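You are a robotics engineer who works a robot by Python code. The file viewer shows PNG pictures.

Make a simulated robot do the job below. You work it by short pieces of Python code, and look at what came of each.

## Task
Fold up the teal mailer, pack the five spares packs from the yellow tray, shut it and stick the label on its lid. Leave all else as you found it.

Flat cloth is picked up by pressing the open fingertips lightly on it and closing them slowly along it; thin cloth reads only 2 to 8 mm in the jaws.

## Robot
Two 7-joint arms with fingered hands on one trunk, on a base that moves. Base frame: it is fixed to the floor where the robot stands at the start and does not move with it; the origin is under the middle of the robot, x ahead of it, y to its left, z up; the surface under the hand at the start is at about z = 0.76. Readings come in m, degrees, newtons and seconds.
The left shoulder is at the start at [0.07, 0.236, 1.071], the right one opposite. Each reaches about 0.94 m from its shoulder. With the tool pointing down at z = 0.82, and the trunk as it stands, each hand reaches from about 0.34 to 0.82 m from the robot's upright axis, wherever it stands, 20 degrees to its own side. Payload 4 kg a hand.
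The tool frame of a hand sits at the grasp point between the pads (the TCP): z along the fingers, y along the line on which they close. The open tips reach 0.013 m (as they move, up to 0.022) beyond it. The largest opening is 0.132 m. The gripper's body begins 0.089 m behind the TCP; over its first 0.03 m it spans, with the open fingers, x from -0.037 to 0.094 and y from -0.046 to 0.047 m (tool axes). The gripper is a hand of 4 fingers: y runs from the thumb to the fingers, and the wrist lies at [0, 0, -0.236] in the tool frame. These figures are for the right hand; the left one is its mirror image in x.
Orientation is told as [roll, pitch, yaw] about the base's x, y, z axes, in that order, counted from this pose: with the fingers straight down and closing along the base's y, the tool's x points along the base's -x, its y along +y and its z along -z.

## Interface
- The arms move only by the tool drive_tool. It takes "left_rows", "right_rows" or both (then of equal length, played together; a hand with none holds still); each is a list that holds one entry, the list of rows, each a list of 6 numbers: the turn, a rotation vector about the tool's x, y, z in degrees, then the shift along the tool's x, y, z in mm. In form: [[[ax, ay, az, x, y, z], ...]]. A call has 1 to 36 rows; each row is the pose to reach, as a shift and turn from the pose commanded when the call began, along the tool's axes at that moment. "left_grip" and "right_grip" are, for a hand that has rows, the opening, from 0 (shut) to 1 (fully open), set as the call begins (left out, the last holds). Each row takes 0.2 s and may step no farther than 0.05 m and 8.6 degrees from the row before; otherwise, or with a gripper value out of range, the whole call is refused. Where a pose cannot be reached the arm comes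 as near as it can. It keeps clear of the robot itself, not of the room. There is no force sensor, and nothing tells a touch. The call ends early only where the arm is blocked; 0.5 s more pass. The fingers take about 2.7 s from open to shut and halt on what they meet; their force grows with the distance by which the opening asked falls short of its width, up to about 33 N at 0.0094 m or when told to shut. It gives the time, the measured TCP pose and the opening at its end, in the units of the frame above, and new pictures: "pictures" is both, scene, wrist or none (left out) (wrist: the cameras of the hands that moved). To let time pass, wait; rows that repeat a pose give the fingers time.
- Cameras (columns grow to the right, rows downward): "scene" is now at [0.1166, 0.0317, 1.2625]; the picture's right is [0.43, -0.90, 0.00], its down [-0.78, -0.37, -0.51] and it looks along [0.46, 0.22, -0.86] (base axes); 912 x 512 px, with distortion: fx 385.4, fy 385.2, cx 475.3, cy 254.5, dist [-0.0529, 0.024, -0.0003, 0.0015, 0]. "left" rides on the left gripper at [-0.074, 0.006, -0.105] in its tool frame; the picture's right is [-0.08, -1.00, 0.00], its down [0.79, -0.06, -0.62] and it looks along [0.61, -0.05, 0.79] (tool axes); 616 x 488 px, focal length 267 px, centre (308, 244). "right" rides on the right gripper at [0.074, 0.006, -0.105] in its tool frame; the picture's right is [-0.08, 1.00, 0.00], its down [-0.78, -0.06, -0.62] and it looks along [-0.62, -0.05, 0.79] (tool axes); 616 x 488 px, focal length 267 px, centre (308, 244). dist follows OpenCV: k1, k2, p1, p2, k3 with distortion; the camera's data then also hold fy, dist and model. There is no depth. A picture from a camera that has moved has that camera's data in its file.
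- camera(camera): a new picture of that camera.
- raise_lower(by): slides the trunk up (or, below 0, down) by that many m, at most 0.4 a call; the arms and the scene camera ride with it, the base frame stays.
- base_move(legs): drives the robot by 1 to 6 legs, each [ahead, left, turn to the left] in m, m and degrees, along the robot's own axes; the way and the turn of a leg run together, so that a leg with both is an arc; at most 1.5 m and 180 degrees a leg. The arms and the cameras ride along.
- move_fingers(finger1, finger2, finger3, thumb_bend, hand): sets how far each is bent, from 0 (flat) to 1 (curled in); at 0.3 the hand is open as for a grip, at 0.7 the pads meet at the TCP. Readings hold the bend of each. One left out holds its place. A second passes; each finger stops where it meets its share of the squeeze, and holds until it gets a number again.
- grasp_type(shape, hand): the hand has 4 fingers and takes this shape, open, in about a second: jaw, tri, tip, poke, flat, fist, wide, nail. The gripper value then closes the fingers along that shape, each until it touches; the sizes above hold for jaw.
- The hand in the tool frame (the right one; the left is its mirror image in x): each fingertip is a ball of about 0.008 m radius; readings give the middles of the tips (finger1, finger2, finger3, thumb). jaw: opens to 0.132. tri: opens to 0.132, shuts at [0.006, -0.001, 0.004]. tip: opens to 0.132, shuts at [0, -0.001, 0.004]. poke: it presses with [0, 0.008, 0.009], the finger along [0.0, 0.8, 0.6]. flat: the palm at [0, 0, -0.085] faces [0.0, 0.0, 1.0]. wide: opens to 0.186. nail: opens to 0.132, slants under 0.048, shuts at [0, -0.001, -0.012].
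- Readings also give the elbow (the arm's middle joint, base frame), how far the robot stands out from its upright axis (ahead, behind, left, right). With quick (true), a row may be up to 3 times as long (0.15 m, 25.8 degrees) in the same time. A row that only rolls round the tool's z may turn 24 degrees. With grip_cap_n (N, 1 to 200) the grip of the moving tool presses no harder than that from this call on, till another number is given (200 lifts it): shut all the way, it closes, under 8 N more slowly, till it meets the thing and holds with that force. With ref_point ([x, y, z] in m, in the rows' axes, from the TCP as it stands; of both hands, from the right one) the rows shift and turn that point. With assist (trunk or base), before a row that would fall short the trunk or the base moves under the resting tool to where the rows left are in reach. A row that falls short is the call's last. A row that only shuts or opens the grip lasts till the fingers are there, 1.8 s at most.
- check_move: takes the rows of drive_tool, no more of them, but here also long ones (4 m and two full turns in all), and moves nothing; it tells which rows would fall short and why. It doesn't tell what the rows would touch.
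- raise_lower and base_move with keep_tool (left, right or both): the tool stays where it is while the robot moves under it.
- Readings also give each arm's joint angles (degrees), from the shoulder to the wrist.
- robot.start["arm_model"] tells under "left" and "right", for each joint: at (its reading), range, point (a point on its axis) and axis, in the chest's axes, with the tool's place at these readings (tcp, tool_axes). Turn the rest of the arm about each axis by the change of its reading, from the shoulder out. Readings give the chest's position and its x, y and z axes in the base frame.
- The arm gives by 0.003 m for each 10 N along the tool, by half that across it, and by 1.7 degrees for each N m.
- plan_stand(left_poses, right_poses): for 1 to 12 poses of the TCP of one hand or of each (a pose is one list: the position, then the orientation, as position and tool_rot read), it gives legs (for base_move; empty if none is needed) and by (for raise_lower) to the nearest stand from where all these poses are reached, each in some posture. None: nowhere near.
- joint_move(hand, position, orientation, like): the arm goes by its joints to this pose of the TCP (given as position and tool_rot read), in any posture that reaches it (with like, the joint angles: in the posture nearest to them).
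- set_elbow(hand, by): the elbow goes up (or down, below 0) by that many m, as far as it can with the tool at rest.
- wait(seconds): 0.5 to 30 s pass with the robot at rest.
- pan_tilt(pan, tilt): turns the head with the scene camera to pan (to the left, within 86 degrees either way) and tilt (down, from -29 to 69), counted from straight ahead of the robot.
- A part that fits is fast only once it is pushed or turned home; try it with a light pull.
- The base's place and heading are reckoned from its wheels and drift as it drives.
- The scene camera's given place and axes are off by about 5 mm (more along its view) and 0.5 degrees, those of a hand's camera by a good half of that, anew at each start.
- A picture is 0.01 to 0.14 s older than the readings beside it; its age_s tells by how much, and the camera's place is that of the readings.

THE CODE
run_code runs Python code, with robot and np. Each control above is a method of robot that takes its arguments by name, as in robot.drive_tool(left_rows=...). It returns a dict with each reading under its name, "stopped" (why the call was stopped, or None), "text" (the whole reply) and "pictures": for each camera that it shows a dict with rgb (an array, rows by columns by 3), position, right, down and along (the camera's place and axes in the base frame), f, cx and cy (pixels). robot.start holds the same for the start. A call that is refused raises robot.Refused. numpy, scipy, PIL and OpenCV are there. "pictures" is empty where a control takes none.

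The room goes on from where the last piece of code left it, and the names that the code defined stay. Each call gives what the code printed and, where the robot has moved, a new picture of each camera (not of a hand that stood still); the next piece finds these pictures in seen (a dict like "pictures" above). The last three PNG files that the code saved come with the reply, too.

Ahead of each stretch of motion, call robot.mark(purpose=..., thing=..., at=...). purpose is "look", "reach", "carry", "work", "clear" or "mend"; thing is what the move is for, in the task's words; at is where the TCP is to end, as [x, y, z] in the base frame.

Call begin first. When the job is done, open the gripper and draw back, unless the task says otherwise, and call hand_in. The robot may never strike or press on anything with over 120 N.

Request:
begin()

```text
The code runs in /workdir/runs/start0.
time_s: 0.0
left_position: [0.3992, 0.3816, 0.9635]
left_tool_rot: [-0.1, 0.2, 0.0]
left_gripper_width: 0.1319
left_shape: jaw
left_bend: [0.3, 0.3, 0.3, 0.3]
left_fingertips: [[-0.0225, 0.0737, 0.0054], [-0.0005, 0.0736, 0.0047], [0.0229, 0.0736, 0.0052], [0.0001, -0.0764, 0.0027]]
left_joint angles: [-4.1, 133.1, 16.1, 122.3, -70.6, 40.2, -132.5]
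left_elbow: [0.1149, 0.4839, 1.3135]
right_position: [0.5597, -0.0029, 0.9016]
right_tool_rot: [-0.1, 0.1, 0.0]
right_gripper_width: 0.1319
right_shape: jaw
right_bend: [0.3, 0.3, 0.3, 0.3]
right_fingertips: [[0.0232, 0.0739, 0.005], [0.0003, 0.0734, 0.0049], [-0.0239, 0.0741, 0.0051], [0.0001, -0.075, 0.0044]]
right_joint angles: [116.8, 5.4, -105.6, 77.3, -83.7, 28.7, 69.9]
right_elbow: [0.3832, -0.2359, 1.2202]
trunk travel left (down, up): [-0.55, 0.39]
robot x, y, heading: [-0.0013, 0.0011, 0.1]
stands out: [0.611, 0.288, 0.569, 0.31]
chest position: [0.0035, 0.0014, 1.0712]
chest axes: [[1.0, 0.0, -0.0032], [0.0, 1.0, -0.0015], [0.0032, 0.0015, 1.0]]
head pan, tilt: [25.5, 59.2]
at 0 s; pictures: scene, right, left
```

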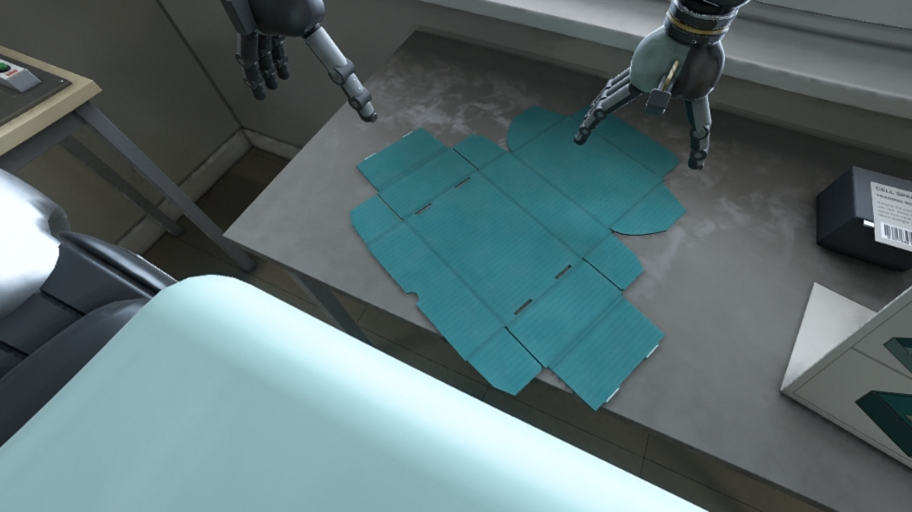

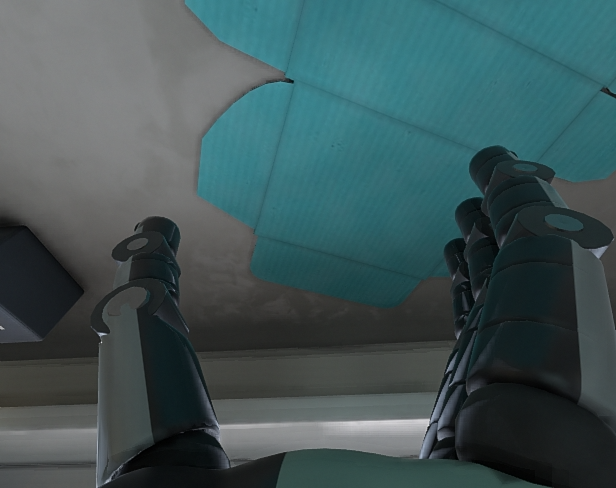

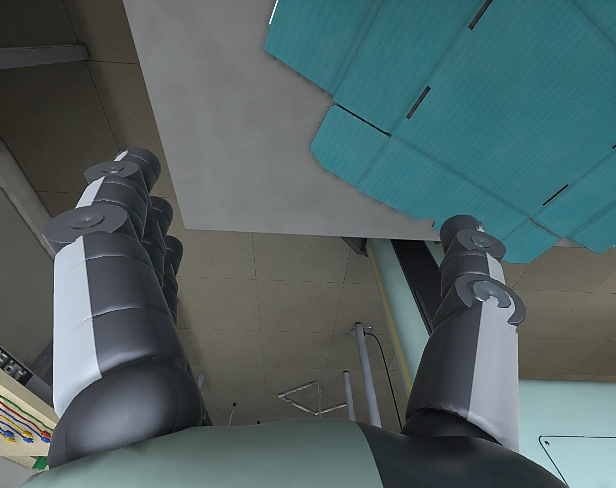

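```python
import numpy as np, cv2, json, os
from PIL import Image
s=robot.start
print(s.keys())
print(s['text'])
print(json.dumps(s['arm_model'],default=lambda o:o.tolist() if hasattr(o,'tolist') else str(o)))
for k,p in s['pictures'].items():
    print(k,{a:(b if a!='rgb' else b.shape) for a,b in p.items()})
print([m for m in dir(robot) if not m.startswith('_')])
im=s['pictures']['scene']['rgb']
Image.fromarray(im).resize((1824,1024),Image.LANCZOS).save('s0.png')
```

```text
dict_keys(['stopped', 'text', 'time_s', 'left_position', 'left_tool_rot', 'left_gripper_width', 'left_shape', 'left_bend', 'left_fingertips', 'left_joint angles', 'left_elbow', 'right_position', 'right_tool_rot', 'right_gripper_width', 'right_shape', 'right_bend', 'right_fingertips', 'right_joint angles', 'right_elbow', 'trunk travel left (down, up)', 'robot x, y, heading', 'stands out', 'chest position', 'chest axes', 'head pan, tilt', 'pictures', 'arm_model'])
time_s: 0.0
left_position: [0.3992, 0.3816, 0.9635]
left_tool_rot: [-0.1, 0.2, 0.0]
left_gripper_width: 0.1319
left_shape: jaw
left_bend: [0.3, 0.3, 0.3, 0.3]
left_fingertips: [[-0.0225, 0.0737, 0.0054], [-0.0005, 0.0736, 0.0047], [0.0229, 0.0736, 0.0052], [0.0001, -0.0764, 0.0027]]
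left_joint angles: [-4.1, 133.1, 16.1, 122.3, -70.6, 40.2, -132.5]
left_elbow: [0.1149, 0.4839, 1.3135]
right_position: [0.5597, -0.0029, 0.9016]
right_tool_rot: [-0.1, 0.1, 0.0]
right_gripper_width: 0.1319
right_shape: jaw
right_bend: [0.3, 0.3, 0.3, 0.3]
right_fingertips: [[0.0232, 0.0739, 0.005], [0.0003, 0.0734, 0.0049], [-0.0239, 0.0741, 0.0051], [0.0001, -0.075, 0.0044]]
right_joint angles: [116.8, 5.4, -105.6, 77.3, -83.7, 28.7, 69.9]
right_elbow: [0.3832, -0.2359, 1.2202]
trunk travel left (down, up): [-0.55, 0.39]
robot x, y, heading: [-0.0013, 0.0011, 0.1]
stands out: [0.611, 0.288, 0.569, 0.31]
chest position: [0.0035, 0.0014, 1.0712]
chest axes: [[1.0, 0.0, -0.0032], [0.0, 1.0, -0.0015], [0.0032, 0.0015, 1.0]]
head pan, tilt: [25.5, 59.2]
{"left": {"at": [-4.08, 133.13, 16.07, 122.32, -70.59, 40.24, -132.5], "range": [[-66.0, 170.0], [-23.0, 147.0], [-147.0, 147.0], [2.0, 144.0], [-84.0, 84.0], [-115.0, 115.0], [-172.0, 172.0]], "point": [[0.0666, 0.1607, 0.0007], [0.0666, 0.2339, 0.0008], [0.0715, 0.3099, 0.072], [0.1133, 0.4812, 0.2424], [0.3541, 0.3433, 0.1926], [0.3918, 0.3776, 0.133], [0.3921, 0.3777, 0.078]], "axis": [[0.0, -1.0, -0.0015], [0.9977, 0.0001, -0.0681], [-0.0465, -0.7288, -0.6831], [0.2284, 0.658, -0.7175], [-0.5593, -0.5146, -0.6499], [-0.6756, 0.7372, -0.0023], [-0.0054, -0.0018, 1.0]], "slides": [false, false, false, false, false, false, false], "tcp": [0.3931, 0.3781, -0.1034], "tool_axes": [[-1.0, -0.0001, -0.0054], [-0.0001, 1.0, 0.0018], [0.0054, 0.0018, -1.0]]}, "right": {"at": [116.82, 5.4, -105.6, 77.32, -83.68, 28.7, 69.87], "range": [[-66.0, 170.0], [-23.0, 147.0], [-147.0, 147.0], [2.0, 144.0], [-84.0, 84.0], [-115.0, 115.0], [-172.0, 172.0]], "point": [[0.0666, -0.1638, 0.0003], [0.0666, -0.2371, 0.0001], [0.1591, -0.247, 0.0472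], [0.3811, -0.2399, 0.1509], [0.5169, 0.007, 0.14], [0.5526, -0.0059, 0.0713], [0.5529, -0.0058, 0.0163]], "axis": [[0.0, -1.0, -0.0015], [0.454, 0.0013, -0.891], [0.8871, -0.0948, 0.4518], [-0.4147, 0.2665, 0.8701], [0.8209, -0.303, 0.4841], [0.3446, 0.9388, 0.0033], [0.0053, 0.0015, -1.0]], "slides": [false, false, false, false, false, false, false], "tcp": [0.5539, -0.0056, -0.165], "tool_axes": [[-1.0, 0.0005, -0.0053], [0.0005, 1.0, 0.0015], [0.0053, 0.0015, -1.0]]}}
scene {'position': array([0.1166, 0.0317, 1.2625]), 'right': array([ 0.431 , -0.9024,  0.    ]), 'down': array([-0.7768, -0.371 , -0.5089]), 'along': array([ 0.4592,  0.2194, -0.8608]), 'f': 385.4, 'cx': 475.3, 'cy': 254.5, 'fy': 385.2, 'dist': array([-0.0529,  0.024 , -0.0003,  0.0015,  0.    ]), 'model': 'radial', 'age_s': 0.041, 'rgb': (512, 912, 3)}
right {'position': array([0.4849, 0.0039, 1.0083]), 'right': array([ 7.670e-02,  9.971e-01, -8.000e-04]), 'down': array([ 0.7862, -0.06  ,  0.6151]), 'along': array([ 0.6132, -0.0477, -0.7884]), 'f': 267.2, 'cx': 308.0, 'cy': 244.0, 'age_s': 0.049, 'rgb': (488, 616, 3)}
left {'position': array([0.4751, 0.3875, 1.0696]), 'right': array([ 7.75e-02, -9.97e-01,  2.00e-04]), 'down': array([-0.7846, -0.0608,  0.6169]), 'along': array([-0.6151, -0.048 , -0.787 ]), 'f': 267.2, 'cx': 308.0, 'cy': 244.0, 'age_s': 0.022, 'rgb': (488, 616, 3)}
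['Refused', 'start']
at 0 s; pictures: s0.png
```

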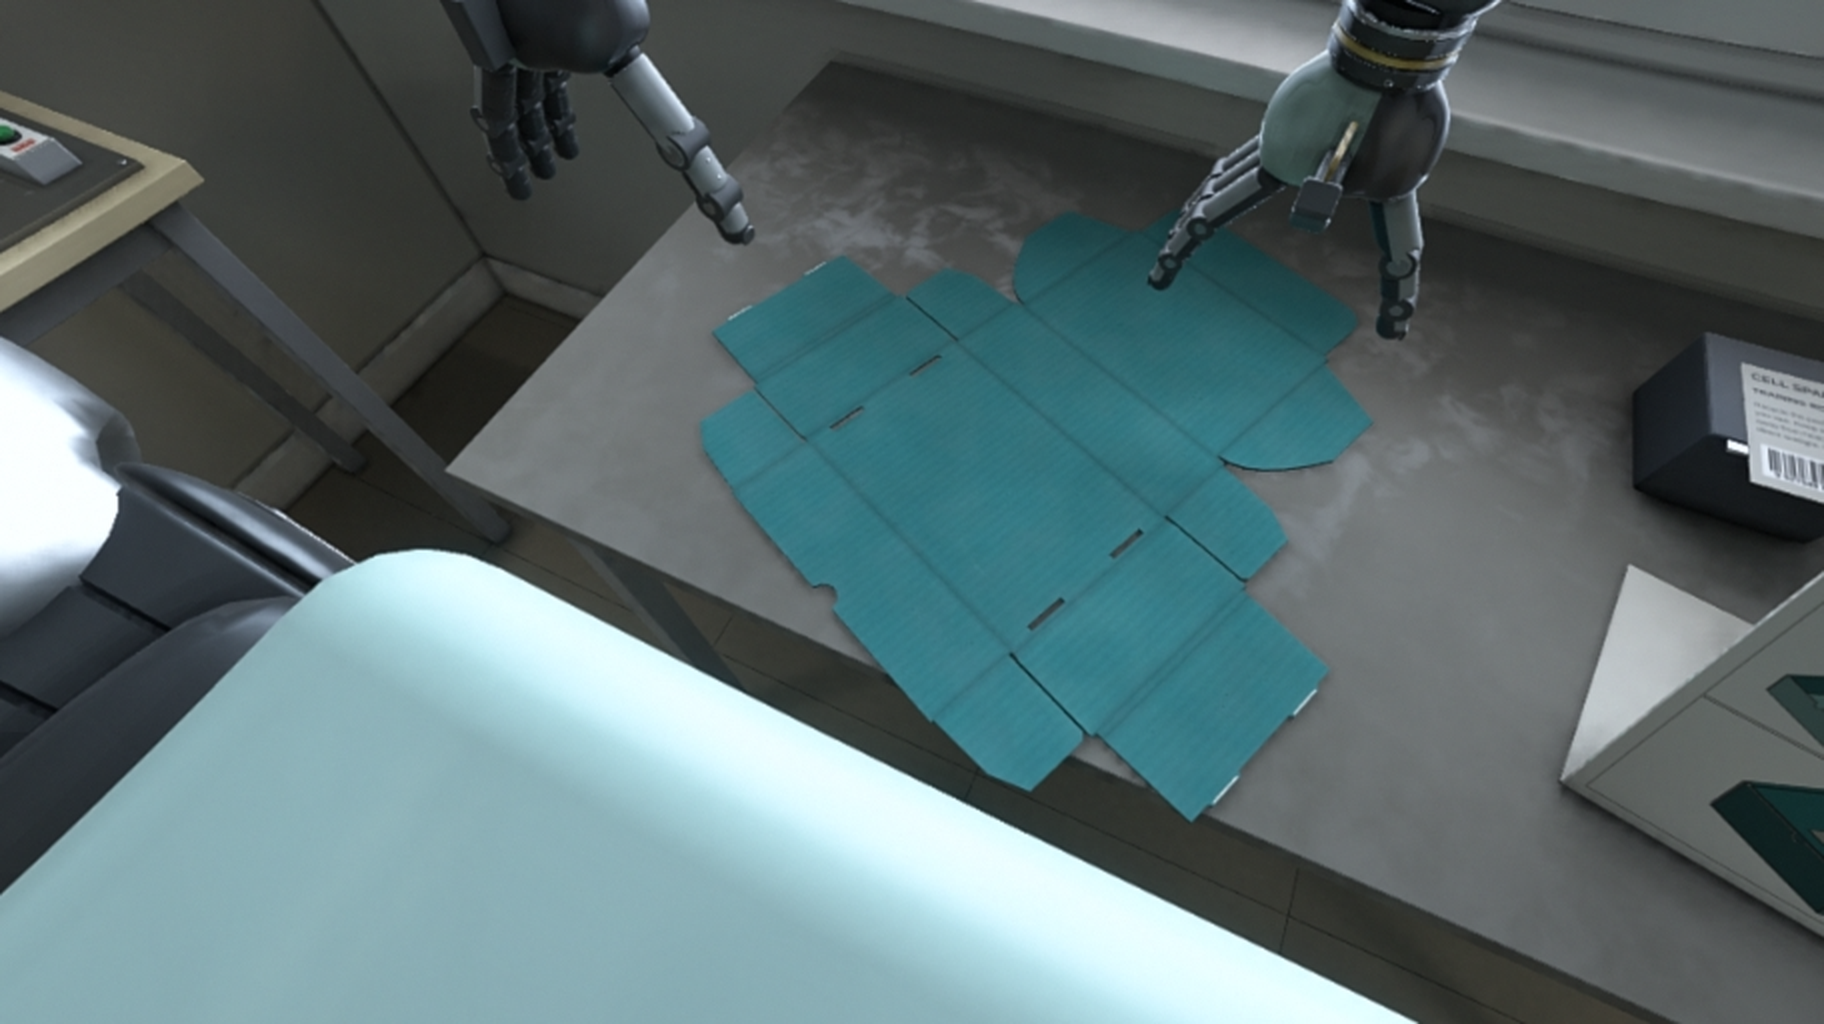

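```python
P0=s['pictures']
robot.mark(purpose="look",thing="yellow tray and label",at=[0.5597,-0.0029,0.9016])
r=robot.pan_tilt(pan=-40,tilt=45)
P1=r['pictures']['scene']
Image.fromarray(P1['rgb']).resize((1824,1024),Image.LANCZOS).save('s1.png')
print(r['text'])
```

```text
time_s: 1.8
left_position: [0.3991, 0.3812, 0.9634]
left_tool_rot: [-0.1, 0.2, 0.0]
left_gripper_width: 0.1319
left_shape: jaw
left_bend: [0.3, 0.3, 0.3, 0.3]
left_fingertips: [[-0.0225, 0.0737, 0.0054], [-0.0005, 0.0736, 0.0047], [0.0229, 0.0736, 0.0052], [0.0001, -0.0764, 0.0027]]
left_joint angles: [-4.1, 133.1, 16.1, 122.3, -70.6, 40.3, -132.5]
left_elbow: [0.1157, 0.481, 1.3101]
right_position: [0.5597, -0.0031, 0.9019]
right_tool_rot: [-0.1, 0.1, 0.0]
right_gripper_width: 0.1319
right_shape: jaw
right_bend: [0.3, 0.3, 0.3, 0.3]
right_fingertips: [[0.0232, 0.0739, 0.005], [0.0003, 0.0734, 0.0049], [-0.0239, 0.0741, 0.0051], [0.0001, -0.075, 0.0044]]
right_joint angles: [116.9, 5.3, -105.6, 77.2, -83.8, 28.8, 69.7]
right_elbow: [0.3832, -0.2359, 1.2202]
trunk travel left (down, up): [-0.55, 0.39]
robot x, y, heading: [-0.0013, 0.0011, 0.1]
stands out: [0.611, 0.288, 0.569, 0.31]
chest position: [0.0035, 0.0013, 1.0712]
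chest axes: [[1.0, 0.0, -0.0032], [0.0, 1.0, -0.0014], [0.0032, 0.0014, 1.0]]
head pan, tilt: [-40.0, 45.1]
at 2 s; pictures: scene, s1.png
```

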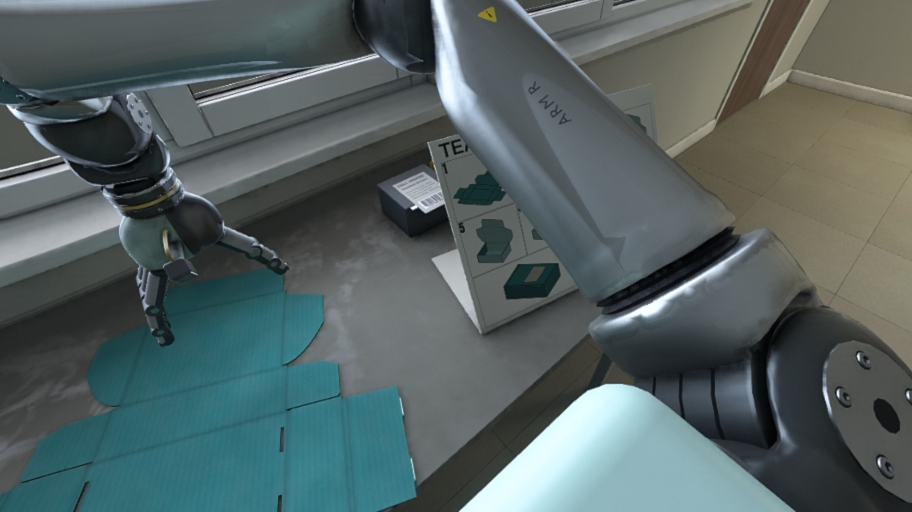

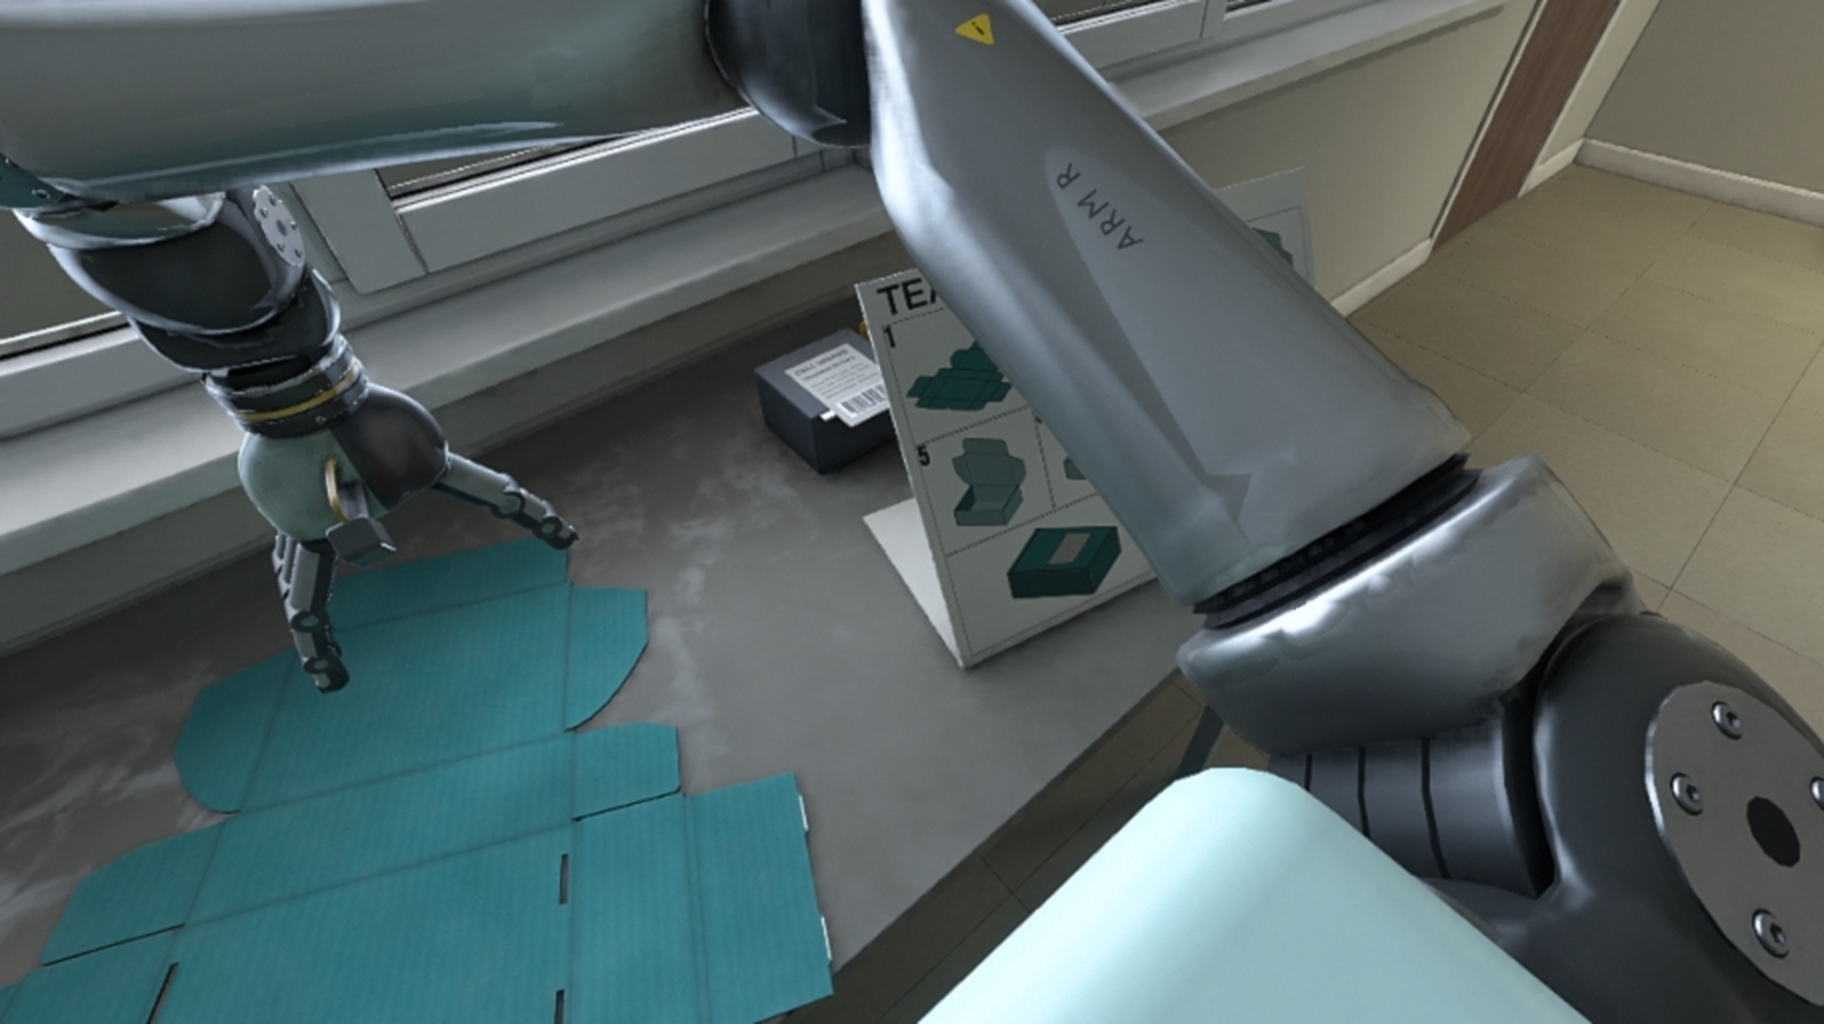

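```python
from scipy.spatial.transform import Rotation as Rot
from scipy.optimize import least_squares
np.set_printoptions(precision=4,suppress=True,linewidth=160)
def camK(p):
    K=np.array([[p['f'],0,p['cx']],[0,p.get('fy',p['f']),p['cy']],[0,0,1.]])
    d=np.array(p.get('dist',np.zeros(5)),float)
    Rm=np.array([p['right'],p['down'],p['along']],float)
    return K,d,Rm,np.array(p['position'],float)
def ray(p,uv):
    K,d,Rm,c=camK(p)
    n=cv2.undistortPointsIter(np.array([[uv]],float),K,d,None,None,(cv2.TERM_CRITERIA_COUNT|cv2.TERM_CRITERIA_EPS,50,1e-9))[0,0]
    v=Rm.T@np.array([n[0],n[1],1.]); return c,v/np.linalg.norm(v)
def onz(p,uv,z):
    c,v=ray(p,uv); return c+v*(z-c[2])/v[2]
def proj(p,X):
    K,d,Rm,c=camK(p)
    X=np.atleast_2d(np.array(X,float)); Y=(X-c)@Rm.T
    x=Y[:,0]/Y[:,2]; y=Y[:,1]/Y[:,2]; r2=x*x+y*y
    k=1+d[0]*r2+d[1]*r2**2+d[4]*r2**3
    xd=x*k+2*d[2]*x*y+d[3]*(r2+2*x*x); yd=y*k+d[2]*(r2+2*y*y)+2*d[3]*x*y
    return np.stack([K[0,0]*xd+K[0,2],K[1,1]*yd+K[1,2]],1)
def tri(obs):
    A=np.zeros((3,3));b=np.zeros(3)
    for p,uv in obs:
        c,v=ray(p,uv); M=np.eye(3)-np.outer(v,v); A+=M;b+=M@c
    X=np.linalg.solve(A,b)
    return X,[np.round(proj(p,X)[0]-uv,1) for p,uv in obs]
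def ortho(p,z,x0,x1,y0,y1,res=0.0005):
    # top view: up = +x, left = +y
    xs=np.arange(x1,x0,-res); ys=np.arange(y1,y0,-res)
    Yg,Xg=np.meshgrid(ys,xs)
    P=np.stack([Xg.ravel(),Yg.ravel(),np.full(Xg.size,z)],1)
    uv=proj(p,P).astype(np.float32)
    K,d,Rm,c=camK(p); Yc=(P-c)@Rm.T
    bad=(Yc[:,2]<0.02)|(np.hypot(Yc[:,0],Yc[:,1])>2.0*Yc[:,2]); uv[bad]=-10
    return cv2.remap(p['rgb'],uv[:,0].reshape(Xg.shape),uv[:,1].reshape(Xg.shape),cv2.INTER_CUBIC)
def crop(p,u0,v0,u1,v1,k=4,name='c.png',gain=1.0,grid=20):
    im=p['rgb'][v0:v1,u0:u1].astype(float)*gain
    im=cv2.resize(np.clip(im,0,255).astype(np.uint8),None,fx=k,fy=k,interpolation=cv2.INTER_CUBIC)
    if grid:
        for u in range((u0//grid+1)*grid,u1,grid):
            x=int((u-u0+0.5)*k); cv2.line(im,(x,0),(x,8),(255,255,0),1); cv2.putText(im,str(u),(x-12,20),0,0.4,(255,255,0),1)
        for v in range((v0//grid+1)*grid,v1,grid):
            y=int((v-v0+0.5)*k); cv2.line(im,(0,y),(8,y),(255,255,0),1); cv2.putText(im,str(v),(10,y+4),0,0.4,(255,255,0),1)
    if name: Image.fromarray(im).save(name)
    return im
S0=P0['scene'];R0=P0['right'];L0=P0['left']
print(tri([(S0,(611,229.5)),(R0,(292,81))]))
print(tri([(S0,(511,152)),(R0,(603,89))]))
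print(tri([(S0,(403,219.5)),(L0,(391,136))]))
print(tri([(S0,(223,235)),(L0,(186,229))]))
print(tri([(S0,(356.5,165.5)),(L0,(264,49))]))
o=ortho(S0,0.762,0.1,0.85,-0.35,0.6,0.0007)
Image.fromarray(o).save('o.png')
```

```text
(array([ 0.5114, -0.012 ,  0.7692]), [array([-0.9, -0.3]), array([-1.8,  0.1])])
(array([0.5218, 0.1649, 0.843 ]), [array([0.6, 2.1]), array([5.6, 3.7])])
(array([0.393 , 0.2901, 0.7631]), [array([ 0.9, -0.3]), array([-1.2,  1. ])])
(array([0.2443, 0.5435, 0.7563]), [array([-0.4, -0.1]), array([ 0.3, -0.2])])
(array([0.4605, 0.4286, 0.759 ]), [array([ 0.6, -0.1]), array([-0.8,  0.9])])
at 2 s; pictures: o.png
```

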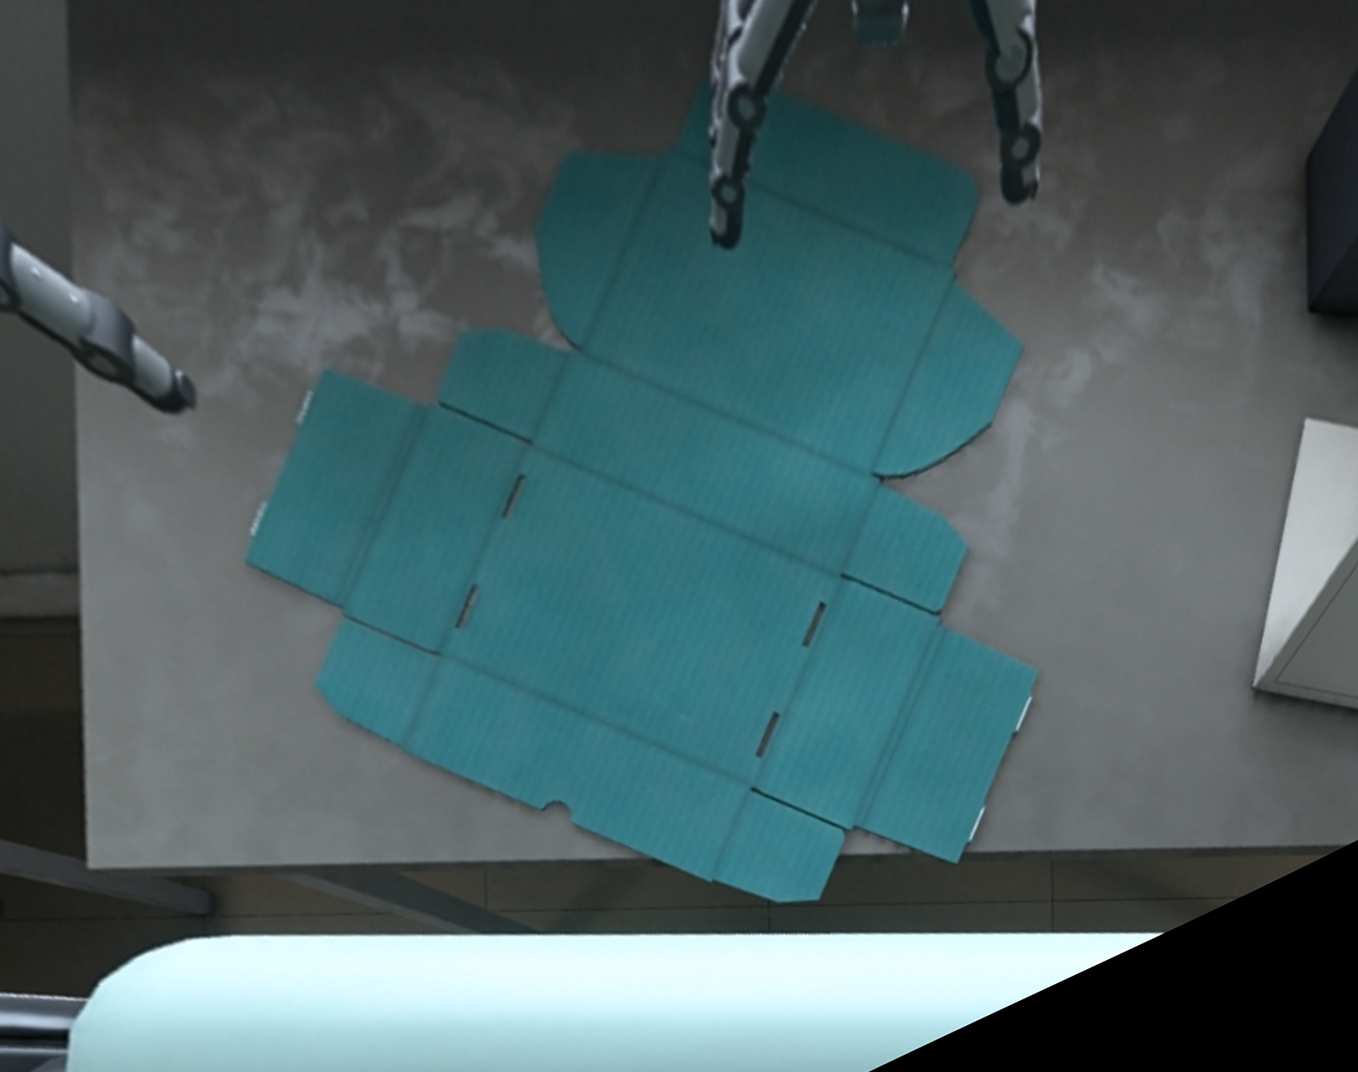

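```python
a=crop(S0,300,60,420,150,8,None,1.3); b=crop(S0,560,90,730,190,8,None,1.3)
H=max(a.shape[0],b.shape[0]); a=np.pad(a,((0,H-a.shape[0]),(0,0),(0,0)))
Image.fromarray(np.hstack([a,b])).resize((1856,640)).save('a.png')
crop(S0,460,200,700,430,5,'b.png',1.3)
Image.fromarray(L0['rgb']).resize((1540,1220),Image.BICUBIC).save('c.png')
```

```text
at 2 s; pictures: a.png, b.png, c.png
```

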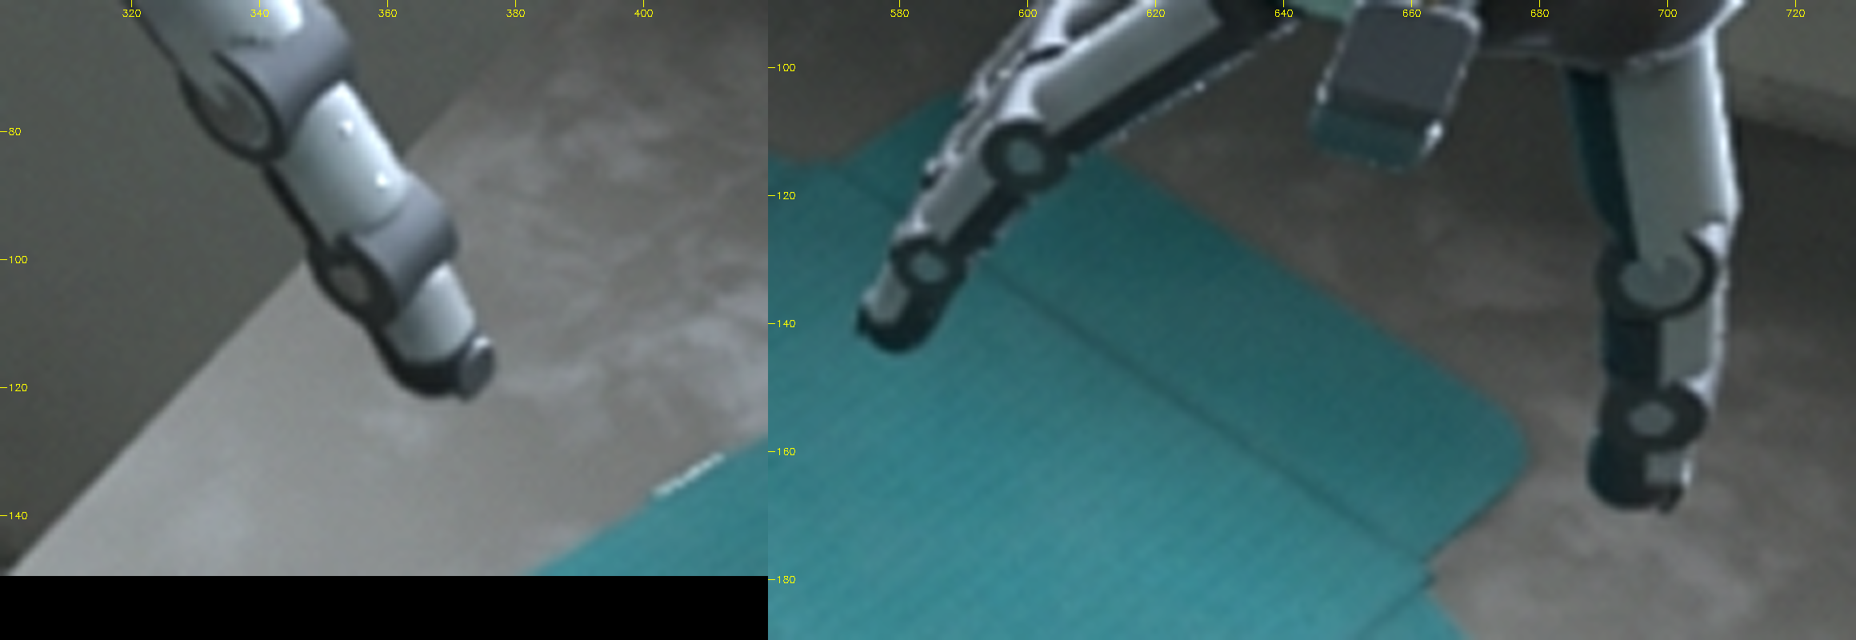

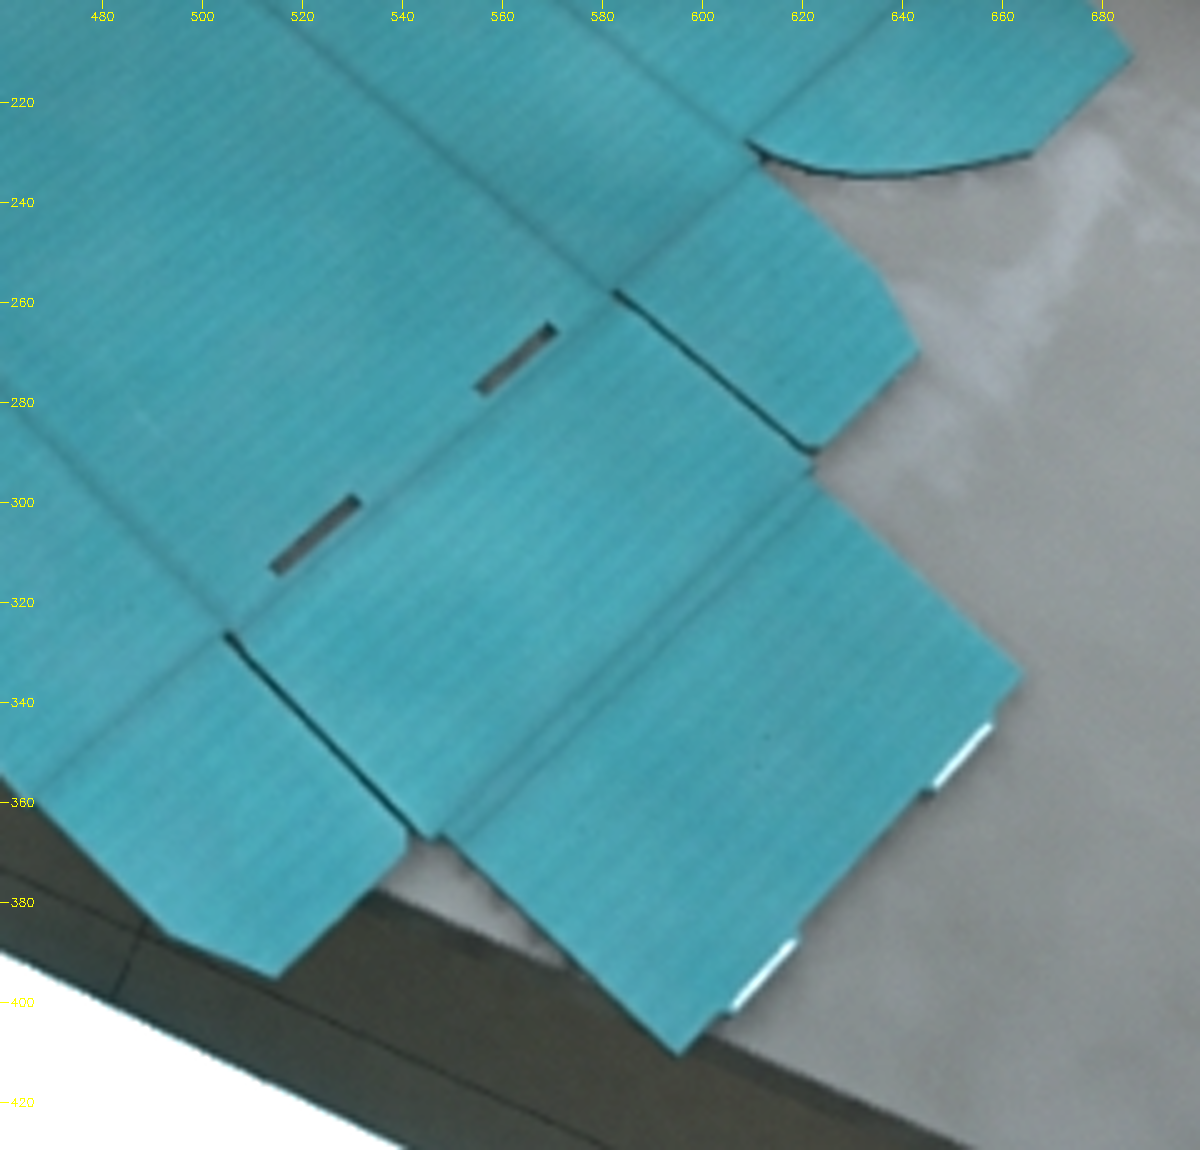

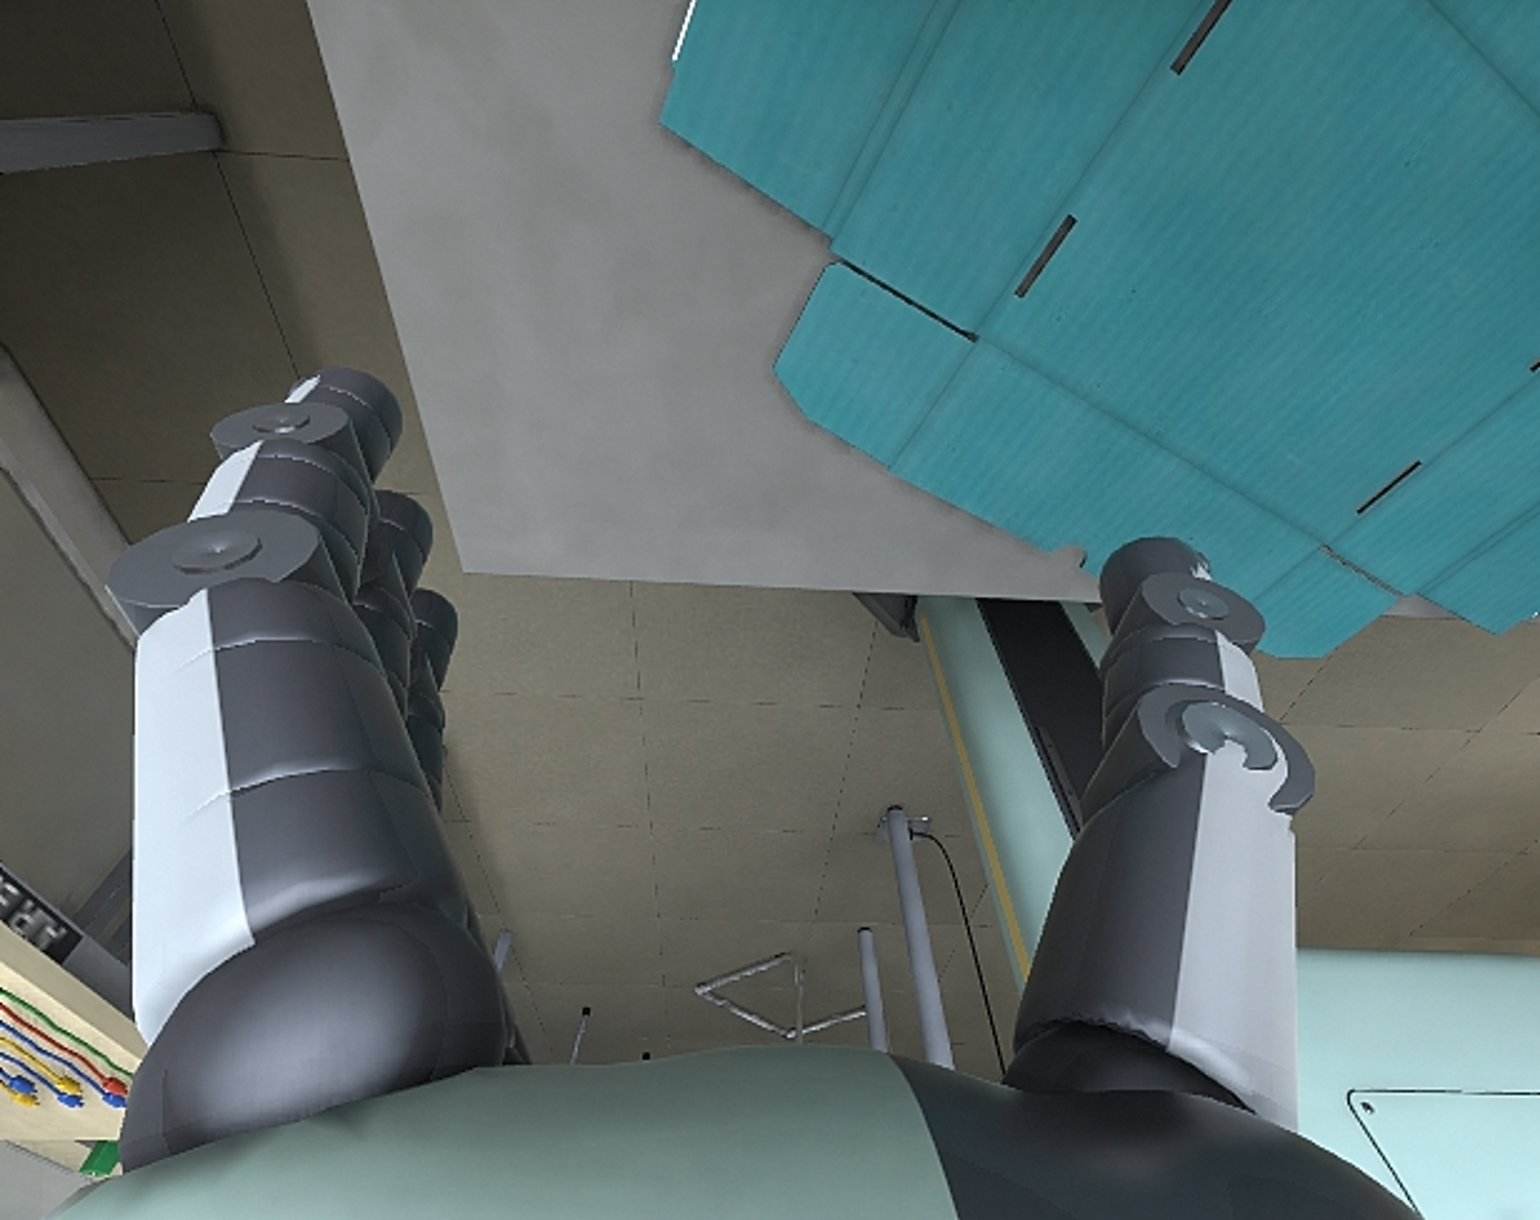

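```python
R0T=np.diag([-1.,1,-1])
def rpy2R(rpy): return Rot.from_euler('xyz',rpy,degrees=True).as_matrix()@R0T
def R2rpy(R): return Rot.from_matrix(R@R0T.T).as_euler('xyz',degrees=True)
def pose(st,h): return np.array(st[h+'_position'],float), rpy2R(st[h+'_tool_rot'])
def onplane(p,uv,p0,n):
    c,v=ray(p,uv); return c+v*((p0-c)@n)/(v@n)
pR,RR=pose(s,'right')
for nm,uv,xt in [('f1 PIP',(599.5,114),0.034),('f1 DIP',(584.5,131),0.032),('f1 tip',(579.5,138.5),0.023),('f1 nail',(573.5,141),0.023),('th PIP',(698,132),0.012),('th DIP',(697.5,154.5),0.01),('th tip',(694,162),0),('th nail',(700,169.5),0)]:
    X=onplane(S0,uv,pR+RR[:,0]*xt,RR[:,0]); print(nm,RR.T@(X-pR))
print('other table corner',onz(S0,(101,90),0.76),onz(S0,(0,152),0.76),onz(S0,(0,46),0.76))
print('leg feet',onz(S0,(250,266),0),onz(S0,(177,232),0))
print('room corner',onz(S0,(252,147),0))
print('tripod foot',onz(L0,(357,326),0),onz(L0,(345,373),0),onz(L0,(302,387),0),onz(L0,(201,375),0),onz(L0,(234,405),0))
print('table far-left',onz(S0,(417,31),0.758))
print('card',onz(P1,(482,334),0.76),onz(P1,(432,259),0.76),onz(P1,(577,290),0.76))
print('block',onz(P1,(411,237),0.76),onz(P1,(383,213),0.76))
AM=s['arm_model']
def fk(h,q,full=False):
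    m=AM[h]; T=np.eye(4); pts=[];axs=[]
    for i in range(7):
        a=np.array(m['axis'][i],float);a/=np.linalg.norm(a);p=np.array(m['point'][i])
        pts.append(T[:3,:3]@p+T[:3,3]);axs.append(T[:3,:3]@a)
        Rm=Rot.from_rotvec(a*np.radians(q[i]-m['at'][i])).as_matrix()
        Ti=np.eye(4);Ti[:3,:3]=Rm;Ti[:3,3]=p-Rm@p; T=T@Ti
    pos=T[:3,:3]@np.array(m['tcp'])+T[:3,3]; Rm=T[:3,:3]@np.array(m['tool_axes']).T
    return (pos,Rm,np.array(pts),np.array(axs)) if full else (pos,Rm)
for h in ['left','right']:
    print(h,fk(h,np.zeros(7),True))
```

```text
f1 PIP [ 0.034   0.0634 -0.0498]
f1 DIP [ 0.032   0.0749 -0.0174]
f1 tip [0.023  0.0793 0.0045]
f1 nail [0.023  0.0862 0.0117]
th PIP [ 0.012  -0.0507 -0.0492]
th DIP [ 0.01   -0.0651 -0.0173]
th tip [-0.     -0.069   0.0033]
th nail [ 0.     -0.0808  0.0118]
other table corner [0.4074 1.0497 0.76  ] [0.2033 1.0503 0.76  ] [0.4147 1.3812 0.76  ]
leg feet [0.3742 1.1058 0.    ] [0.3638 1.491  0.    ]
room corner [0.8664 1.5466 0.    ]
tripod foot [-1.0312 -0.059   0.    ] [-1.6748 -0.0835  0.    ] [-1.9522  0.2514  0.    ] [-1.7999  1.0969  0.    ] [-2.3816  0.8806  0.    ]
table far-left [0.8822 0.5514 0.758 ]
card [ 0.3712 -0.2806  0.76  ] [ 0.5575 -0.3165  0.76  ] [ 0.3325 -0.4674  0.76  ]
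block [ 0.6346 -0.32    0.76  ] [ 0.7373 -0.3158  0.76  ]
left (array([ 0.0696,  0.2354, -0.9416]), array([[-0.0001,  1.    ,  0.003 ],
       [ 1.    ,  0.0001,  0.0016],
       [ 0.0016,  0.003 , -1.    ]]), array([[ 0.0666,  0.1607,  0.0007],
       [ 0.0666,  0.2339,  0.0008],
       [ 0.067 ,  0.234 , -0.1035],
       [ 0.0991,  0.2344, -0.3466],
       [ 0.0686,  0.2348, -0.6268],
       [ 0.0688,  0.235 , -0.7052],
       [ 0.069 ,  0.2351, -0.7602]]), array([[ 0.    , -1.    , -0.0015],
       [ 1.    , -0.    ,  0.0031],
       [-0.003 , -0.0014,  1.    ],
       [-0.    , -1.    , -0.0015],
       [ 1.    ,  0.    ,  0.0031],
       [ 0.    , -1.    , -0.0016],
       [-0.003 , -0.0016,  1.    ]]))
right (array([ 0.0694, -0.2358, -0.9422]), array([[-0.0001,  1.    ,  0.0031],
       [ 1.    ,  0.    ,  0.0015],
       [ 0.0015,  0.0031, -1.    ]]), array([[ 0.0666, -0.1638,  0.0003],
       [ 0.0665, -0.2371,  0.0002],
       [ 0.0668, -0.237 , -0.104 ],
       [ 0.099 , -0.2367, -0.3471],
       [ 0.0685, -0.2363, -0.6274],
       [ 0.0688, -0.2361, -0.7059],
       [ 0.0689, -0.2361, -0.7609]]), array([[ 0.    , -1.    , -0.0015],
       [-1.    , -0.    , -0.0032],
       [ 0.0031,  0.0015, -1.    ],
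       [ 0.0001, -1.    , -0.0015],
       [-1.    , -0.0001, -0.0031],
       [ 0.0001, -1.    , -0.0014],
       [ 0.0031,  0.0015, -1.    ]]))
at 2 s; pictures: none, as the robot has not moved
```

```python
def o2w(px,py): return np.array([0.85-py*0.0007,0.6-px*0.0007])
cs=np.array([o2w(531,442),o2w(843,575),o2w(752,790),o2w(440,654)])
C=cs.mean(0); bv=(cs[0]-cs[1]+cs[3]-cs[2]); th=np.degrees(np.arctan2(bv[1],bv[0]))-90
print(C,th)
def w2b2(w):
    c,s_=np.cos(np.radians(th)),np.sin(np.radians(th)); d=w-C
    return np.array([c*d[0]+s_*d[1],-s_*d[0]+c*d[1]])*1000
for nm,pt in dict(bl=(531,442),br=(843,575),fr=(752,790),fl=(440,654),lidL=(580,349),lidR=(874,474),lidL2=(665,152),lidR2=(955,272),tuckR=(977,185),wingR1=(1022,348),wingR2=(992,424),earBR1=(967,547),earBR2=(940,611),earBR3=(943,512),innerR1=(1037,670),innerR2=(958,862),outR=(935,622),outR2=(848,830),earFR1=(820,899),earFR2=(778,901),fwR=(713,880),fwL=(404,748),notch=(558,802),innerL1=(326,369),innerL2=(246,563),slot1a=(822,604),slot1b=(807,644),slot2a=(776,714),slot2b=(760,755)).items():
    print(nm,np.round(w2b2(o2w(*pt)),1))
RNG=np.array(AM['left']['range'])
def ik(h,p,R,q0,iters=120,w=0.15):
    q=np.array(q0,float); mid=RNG.mean(1); half=(RNG[:,1]-RNG[:,0])/2
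    for it in range(iters):
        pos,Rm,pts,axs=fk(h,q,True)
        e=np.r_[p-pos,0.3*Rot.from_matrix(R@Rm.T).as_rotvec()]
        J=np.vstack([np.cross(axs,pos-pts).T,0.3*axs.T])
        Jp=J.T@np.linalg.inv(J@J.T+1e-4*np.eye(6))
        u=(q-mid)/half
        g=-w*u**5*(it<iters-10)
        dq=Jp@e+(np.eye(7)-np.linalg.pinv(J)@J)@g
        dq*=min(1,0.25/max(1e-9,np.abs(dq).max()))
        q=np.clip(q+np.degrees(dq),RNG[:,0]+1,RNG[:,1]-1)
    return q,np.linalg.norm(e),pts
def Rz(d): return Rot.from_euler('z',d,degrees=True).as_matrix()
def ori(yaw,tilt=0,tdir=0):
    # tool down with yaw, then tilted so that the fingers point toward azimuth tdir
    ax=np.array([np.sin(np.radians(tdir)),-np.cos(np.radians(tdir)),0])
    return Rot.from_rotvec(ax*np.radians(tilt)).as_matrix()@Rz(yaw)@R0T
print(ori(90,40,0))
for d in [0.5,0.55]:
  for rise in [0.1,0.2,0.3]:
    print('d',d,'rise',rise)
    for nm,h,ab,R in [('holdL','left',(0.025,0.03,0.015),ori(0)),('scoopF','right',(-0.14,-0.08,-0.01),ori(90,40,0)),('scoopF2','right',(-0.045,-0.08,0.05),ori(90,20,0)),('sideR','right',(-0.05,-0.25,0.0),ori(180,40,90)),('sideRth','right',(-0.05,-0.25,0.0),ori(0,40,90)),('back','right',(0.16,-0.08,0.03),ori(-90,30,180))]:
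        p=np.array([d+ab[0],ab[1],0.76+ab[2]-1.071-rise])
        q,e,pts=ik(h,p,R,[20,40,-30 if h=='right' else -30,80,-30,0,0])
        print('  ',nm,np.round(q),round(e,4),'elbow',np.round(pts[3],2))
```

```text
[0.4193 0.151 ] -23.320378460593957
bl [ 80.7 119. ]
br [  81.7 -118.4]
fr [ -81.7 -119.5]
fl [-80.7 118.8]
lidL [154.1 113.3]
lidR [ 155.2 -110.3]
lidL2 [304.3 113.3]
lidR2 [ 307.5 -106.4]
tuckR [369.5 -96.4]
wingR1 [ 277.2 -170.5]
wingR2 [ 220.1 -172.3]
earBR1 [ 134.1 -190.3]
earBR2 [  85.4 -190.7]
earBR3 [ 149.9 -165.2]
innerR1 [  74.4 -269.4]
innerR2 [ -70.9 -271.8]
outR [  77.  -190.5]
outR2 [ -80.8 -192.3]
earFR1 [-132.9 -193.4]
earFR2 [-145.9 -166.9]
fwR [-150.4 -119.3]
fwL [-151.1  115.9]
notch [-143.2    1.9]
innerL1 [ 70.9 271. ]
innerL2 [-76.  268.7]
slot1a [  57.3 -112.9]
slot1b [  27.4 -114.4]
slot2a [ -26.2 -113.8]
slot2b [ -57.  -114.9]
[[-0.     -0.766   0.6428]
 [-1.      0.      0.    ]
 [-0.     -0.6428 -0.766 ]]
d 0.5 rise 0.1
   holdL [  25.   -5.  -30.   94.   18. -114.  104.] 0.035 elbow [ 0.24  0.19 -0.3 ]
   scoopF [ 25.  38. -75. 136. -40. -98. -62.] 0.0 elbow [ 0.2  -0.42 -0.26]
   scoopF2 [ 103.   20. -117.  124.  -68.  -22.   12.] 0.0 elbow [ 0.4  -0.33  0.06]
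   sideR [  69.   70.  -93.  103.  -49.   23. -147.] 0.0 elbow [ 0.2  -0.55 -0.05]
   sideRth [ 55.  69. -74. 102. -56.  20.  30.] 0.0 elbow [ 0.19 -0.55 -0.08]
   back [  72.  -13.    2.    8.    0. -107.   12.] 0.0369 elbow [ 0.39 -0.16 -0.12]
d 0.5 rise 0.2
   holdL [  21.   -5.  -34.   82.   34. -105.   90.] 0.0 elbow [ 0.22  0.19 -0.31]
   scoopF [  52.   29. -114.  120.  -43.  -89.  -27.] 0.0 elbow [ 0.31 -0.38 -0.2 ]
   scoopF2 [  82.   22. -113.  113.  -69.  -37.   -1.] 0.0 elbow [ 0.39 -0.34 -0.06]
   sideR [  64.   62. -103.   91.  -36.   24. -152.] 0.0 elbow [ 0.23 -0.53 -0.09]
   sideRth [ 43.  61. -72.  88. -52.  18.  19.] 0.0 elbow [ 0.21 -0.53 -0.13]
   back [ 66. -12.   1.   5.   0. -99.  12.] 0.065 elbow [ 0.37 -0.16 -0.15]
d 0.5 rise 0.3
   holdL [ 18. -11. -25.  67.  29. -87.  88.] 0.0 elbow [ 0.2   0.16 -0.31]
   scoopF [  21.   28. -106.   98.   63.  -61. -134.] 0.0 elbow [ 0.18 -0.37 -0.3 ]
   scoopF2 [ 40.  28. -76.  99. -64. -60. -42.] 0.0 elbow [ 0.28 -0.37 -0.24]
   sideR [  60.   50. -115.   74.  -20.   30. -151.] 0.0 elbow [ 0.27 -0.49 -0.13]
   sideRth [ 37.  50. -72.  69. -49.  20.   7.] 0.0 elbow [ 0.22 -0.48 -0.19]
   back [ 58. -12.  -1.   8.   0. -91.  11.] 0.0988 elbow [ 0.35 -0.17 -0.19]
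d 0.55 rise 0.1
   holdL [  32.   -7.  -29.   82.   24. -114.   96.] 0.009 elbow [ 0.27  0.18 -0.27]
   scoopF [ 24.  37. -67. 131. -39. -92. -70.] 0.0 elbow [ 0.2  -0.42 -0.27]
   scoopF2 [ 100.   22. -114.  115.  -68.  -20.    1.] 0.0 elbow [ 0.4  -0.34  0.05]
   sideR [  77.   63. -101.   93.  -47.   28. -147.] 0.0 elbow [ 0.24 -0.53 -0.05]
   sideRth [ 64.  63. -83.  92. -56.  24.  28.] 0.0 elbow [ 0.24 -0.53 -0.08]
   back [  66.  -12.    1.   22.   -0. -114.   12.] 0.0768 elbow [ 0.4  -0.17 -0.07]
d 0.55 rise 0.2
   holdL [  29.   -9.  -29.   69.   36. -101.   84.] 0.0 elbow [ 0.25  0.16 -0.28]
   scoopF [  57.   32. -119.  117.   -3.  -82.  -63.] 0.0 elbow [ 0.32 -0.4  -0.18]
   scoopF2 [  79.   24. -107.  105.  -67.  -34.  -12.] 0.0 elbow [ 0.39 -0.35 -0.07]
   sideR [  70.   55. -109.   81.  -34.   30. -150.] 0.0 elbow [ 0.27 -0.51 -0.09]
   sideRth [ 52.  55. -80.  78. -53.  23.  18.] 0.0 elbow [ 0.25 -0.5  -0.13]
   back [  60.  -12.   -1.   20.   -0. -106.   11.] 0.1044 elbow [ 0.39 -0.16 -0.1 ]
d 0.55 rise 0.3
   holdL [ 27. -13. -19.  54.  17. -83.  96.] 0.0 elbow [ 0.25  0.15 -0.29]
   scoopF [  28.   29. -105.   96.   46.  -63. -119.] 0.0 elbow [ 0.21 -0.38 -0.28]
   scoopF2 [ 44.  26. -75.  91. -61. -56. -49.] 0.0 elbow [ 0.3  -0.36 -0.23]
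   sideR [  62.   43. -119.   63.  -18.   37. -147.] 0.0 elbow [ 0.3  -0.46 -0.14]
   sideRth [ 46.  42. -79.  55. -51.  26.   5.] 0.0 elbow [ 0.27 -0.45 -0.19]
   back [ 52. -11.  -2.  22.  -0. -97.  10.] 0.1326 elbow [ 0.38 -0.17 -0.15]
at 2 s; pictures: none, as the robot has not moved
```

```python
crop(L0,320,220,480,440,5,'a.png',1.6)
for uv in [(342,238),(353,252),(365,255),(367,240)]:
    print(uv,[np.round(onz(L0,uv,z),3) for z in (0,0.1,0.25)])
for uv in [(283,267),(305,278),(360,338),(372,345)]:
    c,v=ray(S0,uv); print(uv,np.round(c+v*(0.5-c[1])/v[1],3))
```

```text
(342, 238) [array([-0.31 ,  0.156,  0.   ]), array([-0.236,  0.177,  0.1  ]), array([-0.126,  0.21 ,  0.25 ])]
(353, 252) [array([-0.396,  0.084,  0.   ]), array([-0.314,  0.113,  0.1  ]), array([-0.192,  0.155,  0.25 ])]
(365, 255) [array([-0.411,  0.018,  0.   ]), array([-0.328,  0.052,  0.1  ]), array([-0.204,  0.104,  0.25 ])]
(367, 240) [array([-0.312,  0.028,  0.   ]), array([-0.239,  0.062,  0.1  ]), array([-0.128,  0.112,  0.25 ])]
(283, 267) [0.269 0.5   0.644]
(305, 278) [0.287 0.5   0.566]
(360, 338) [0.298 0.5   0.154]
(372, 345) [0.315 0.5   0.038]
at 2 s; pictures: a.png
```

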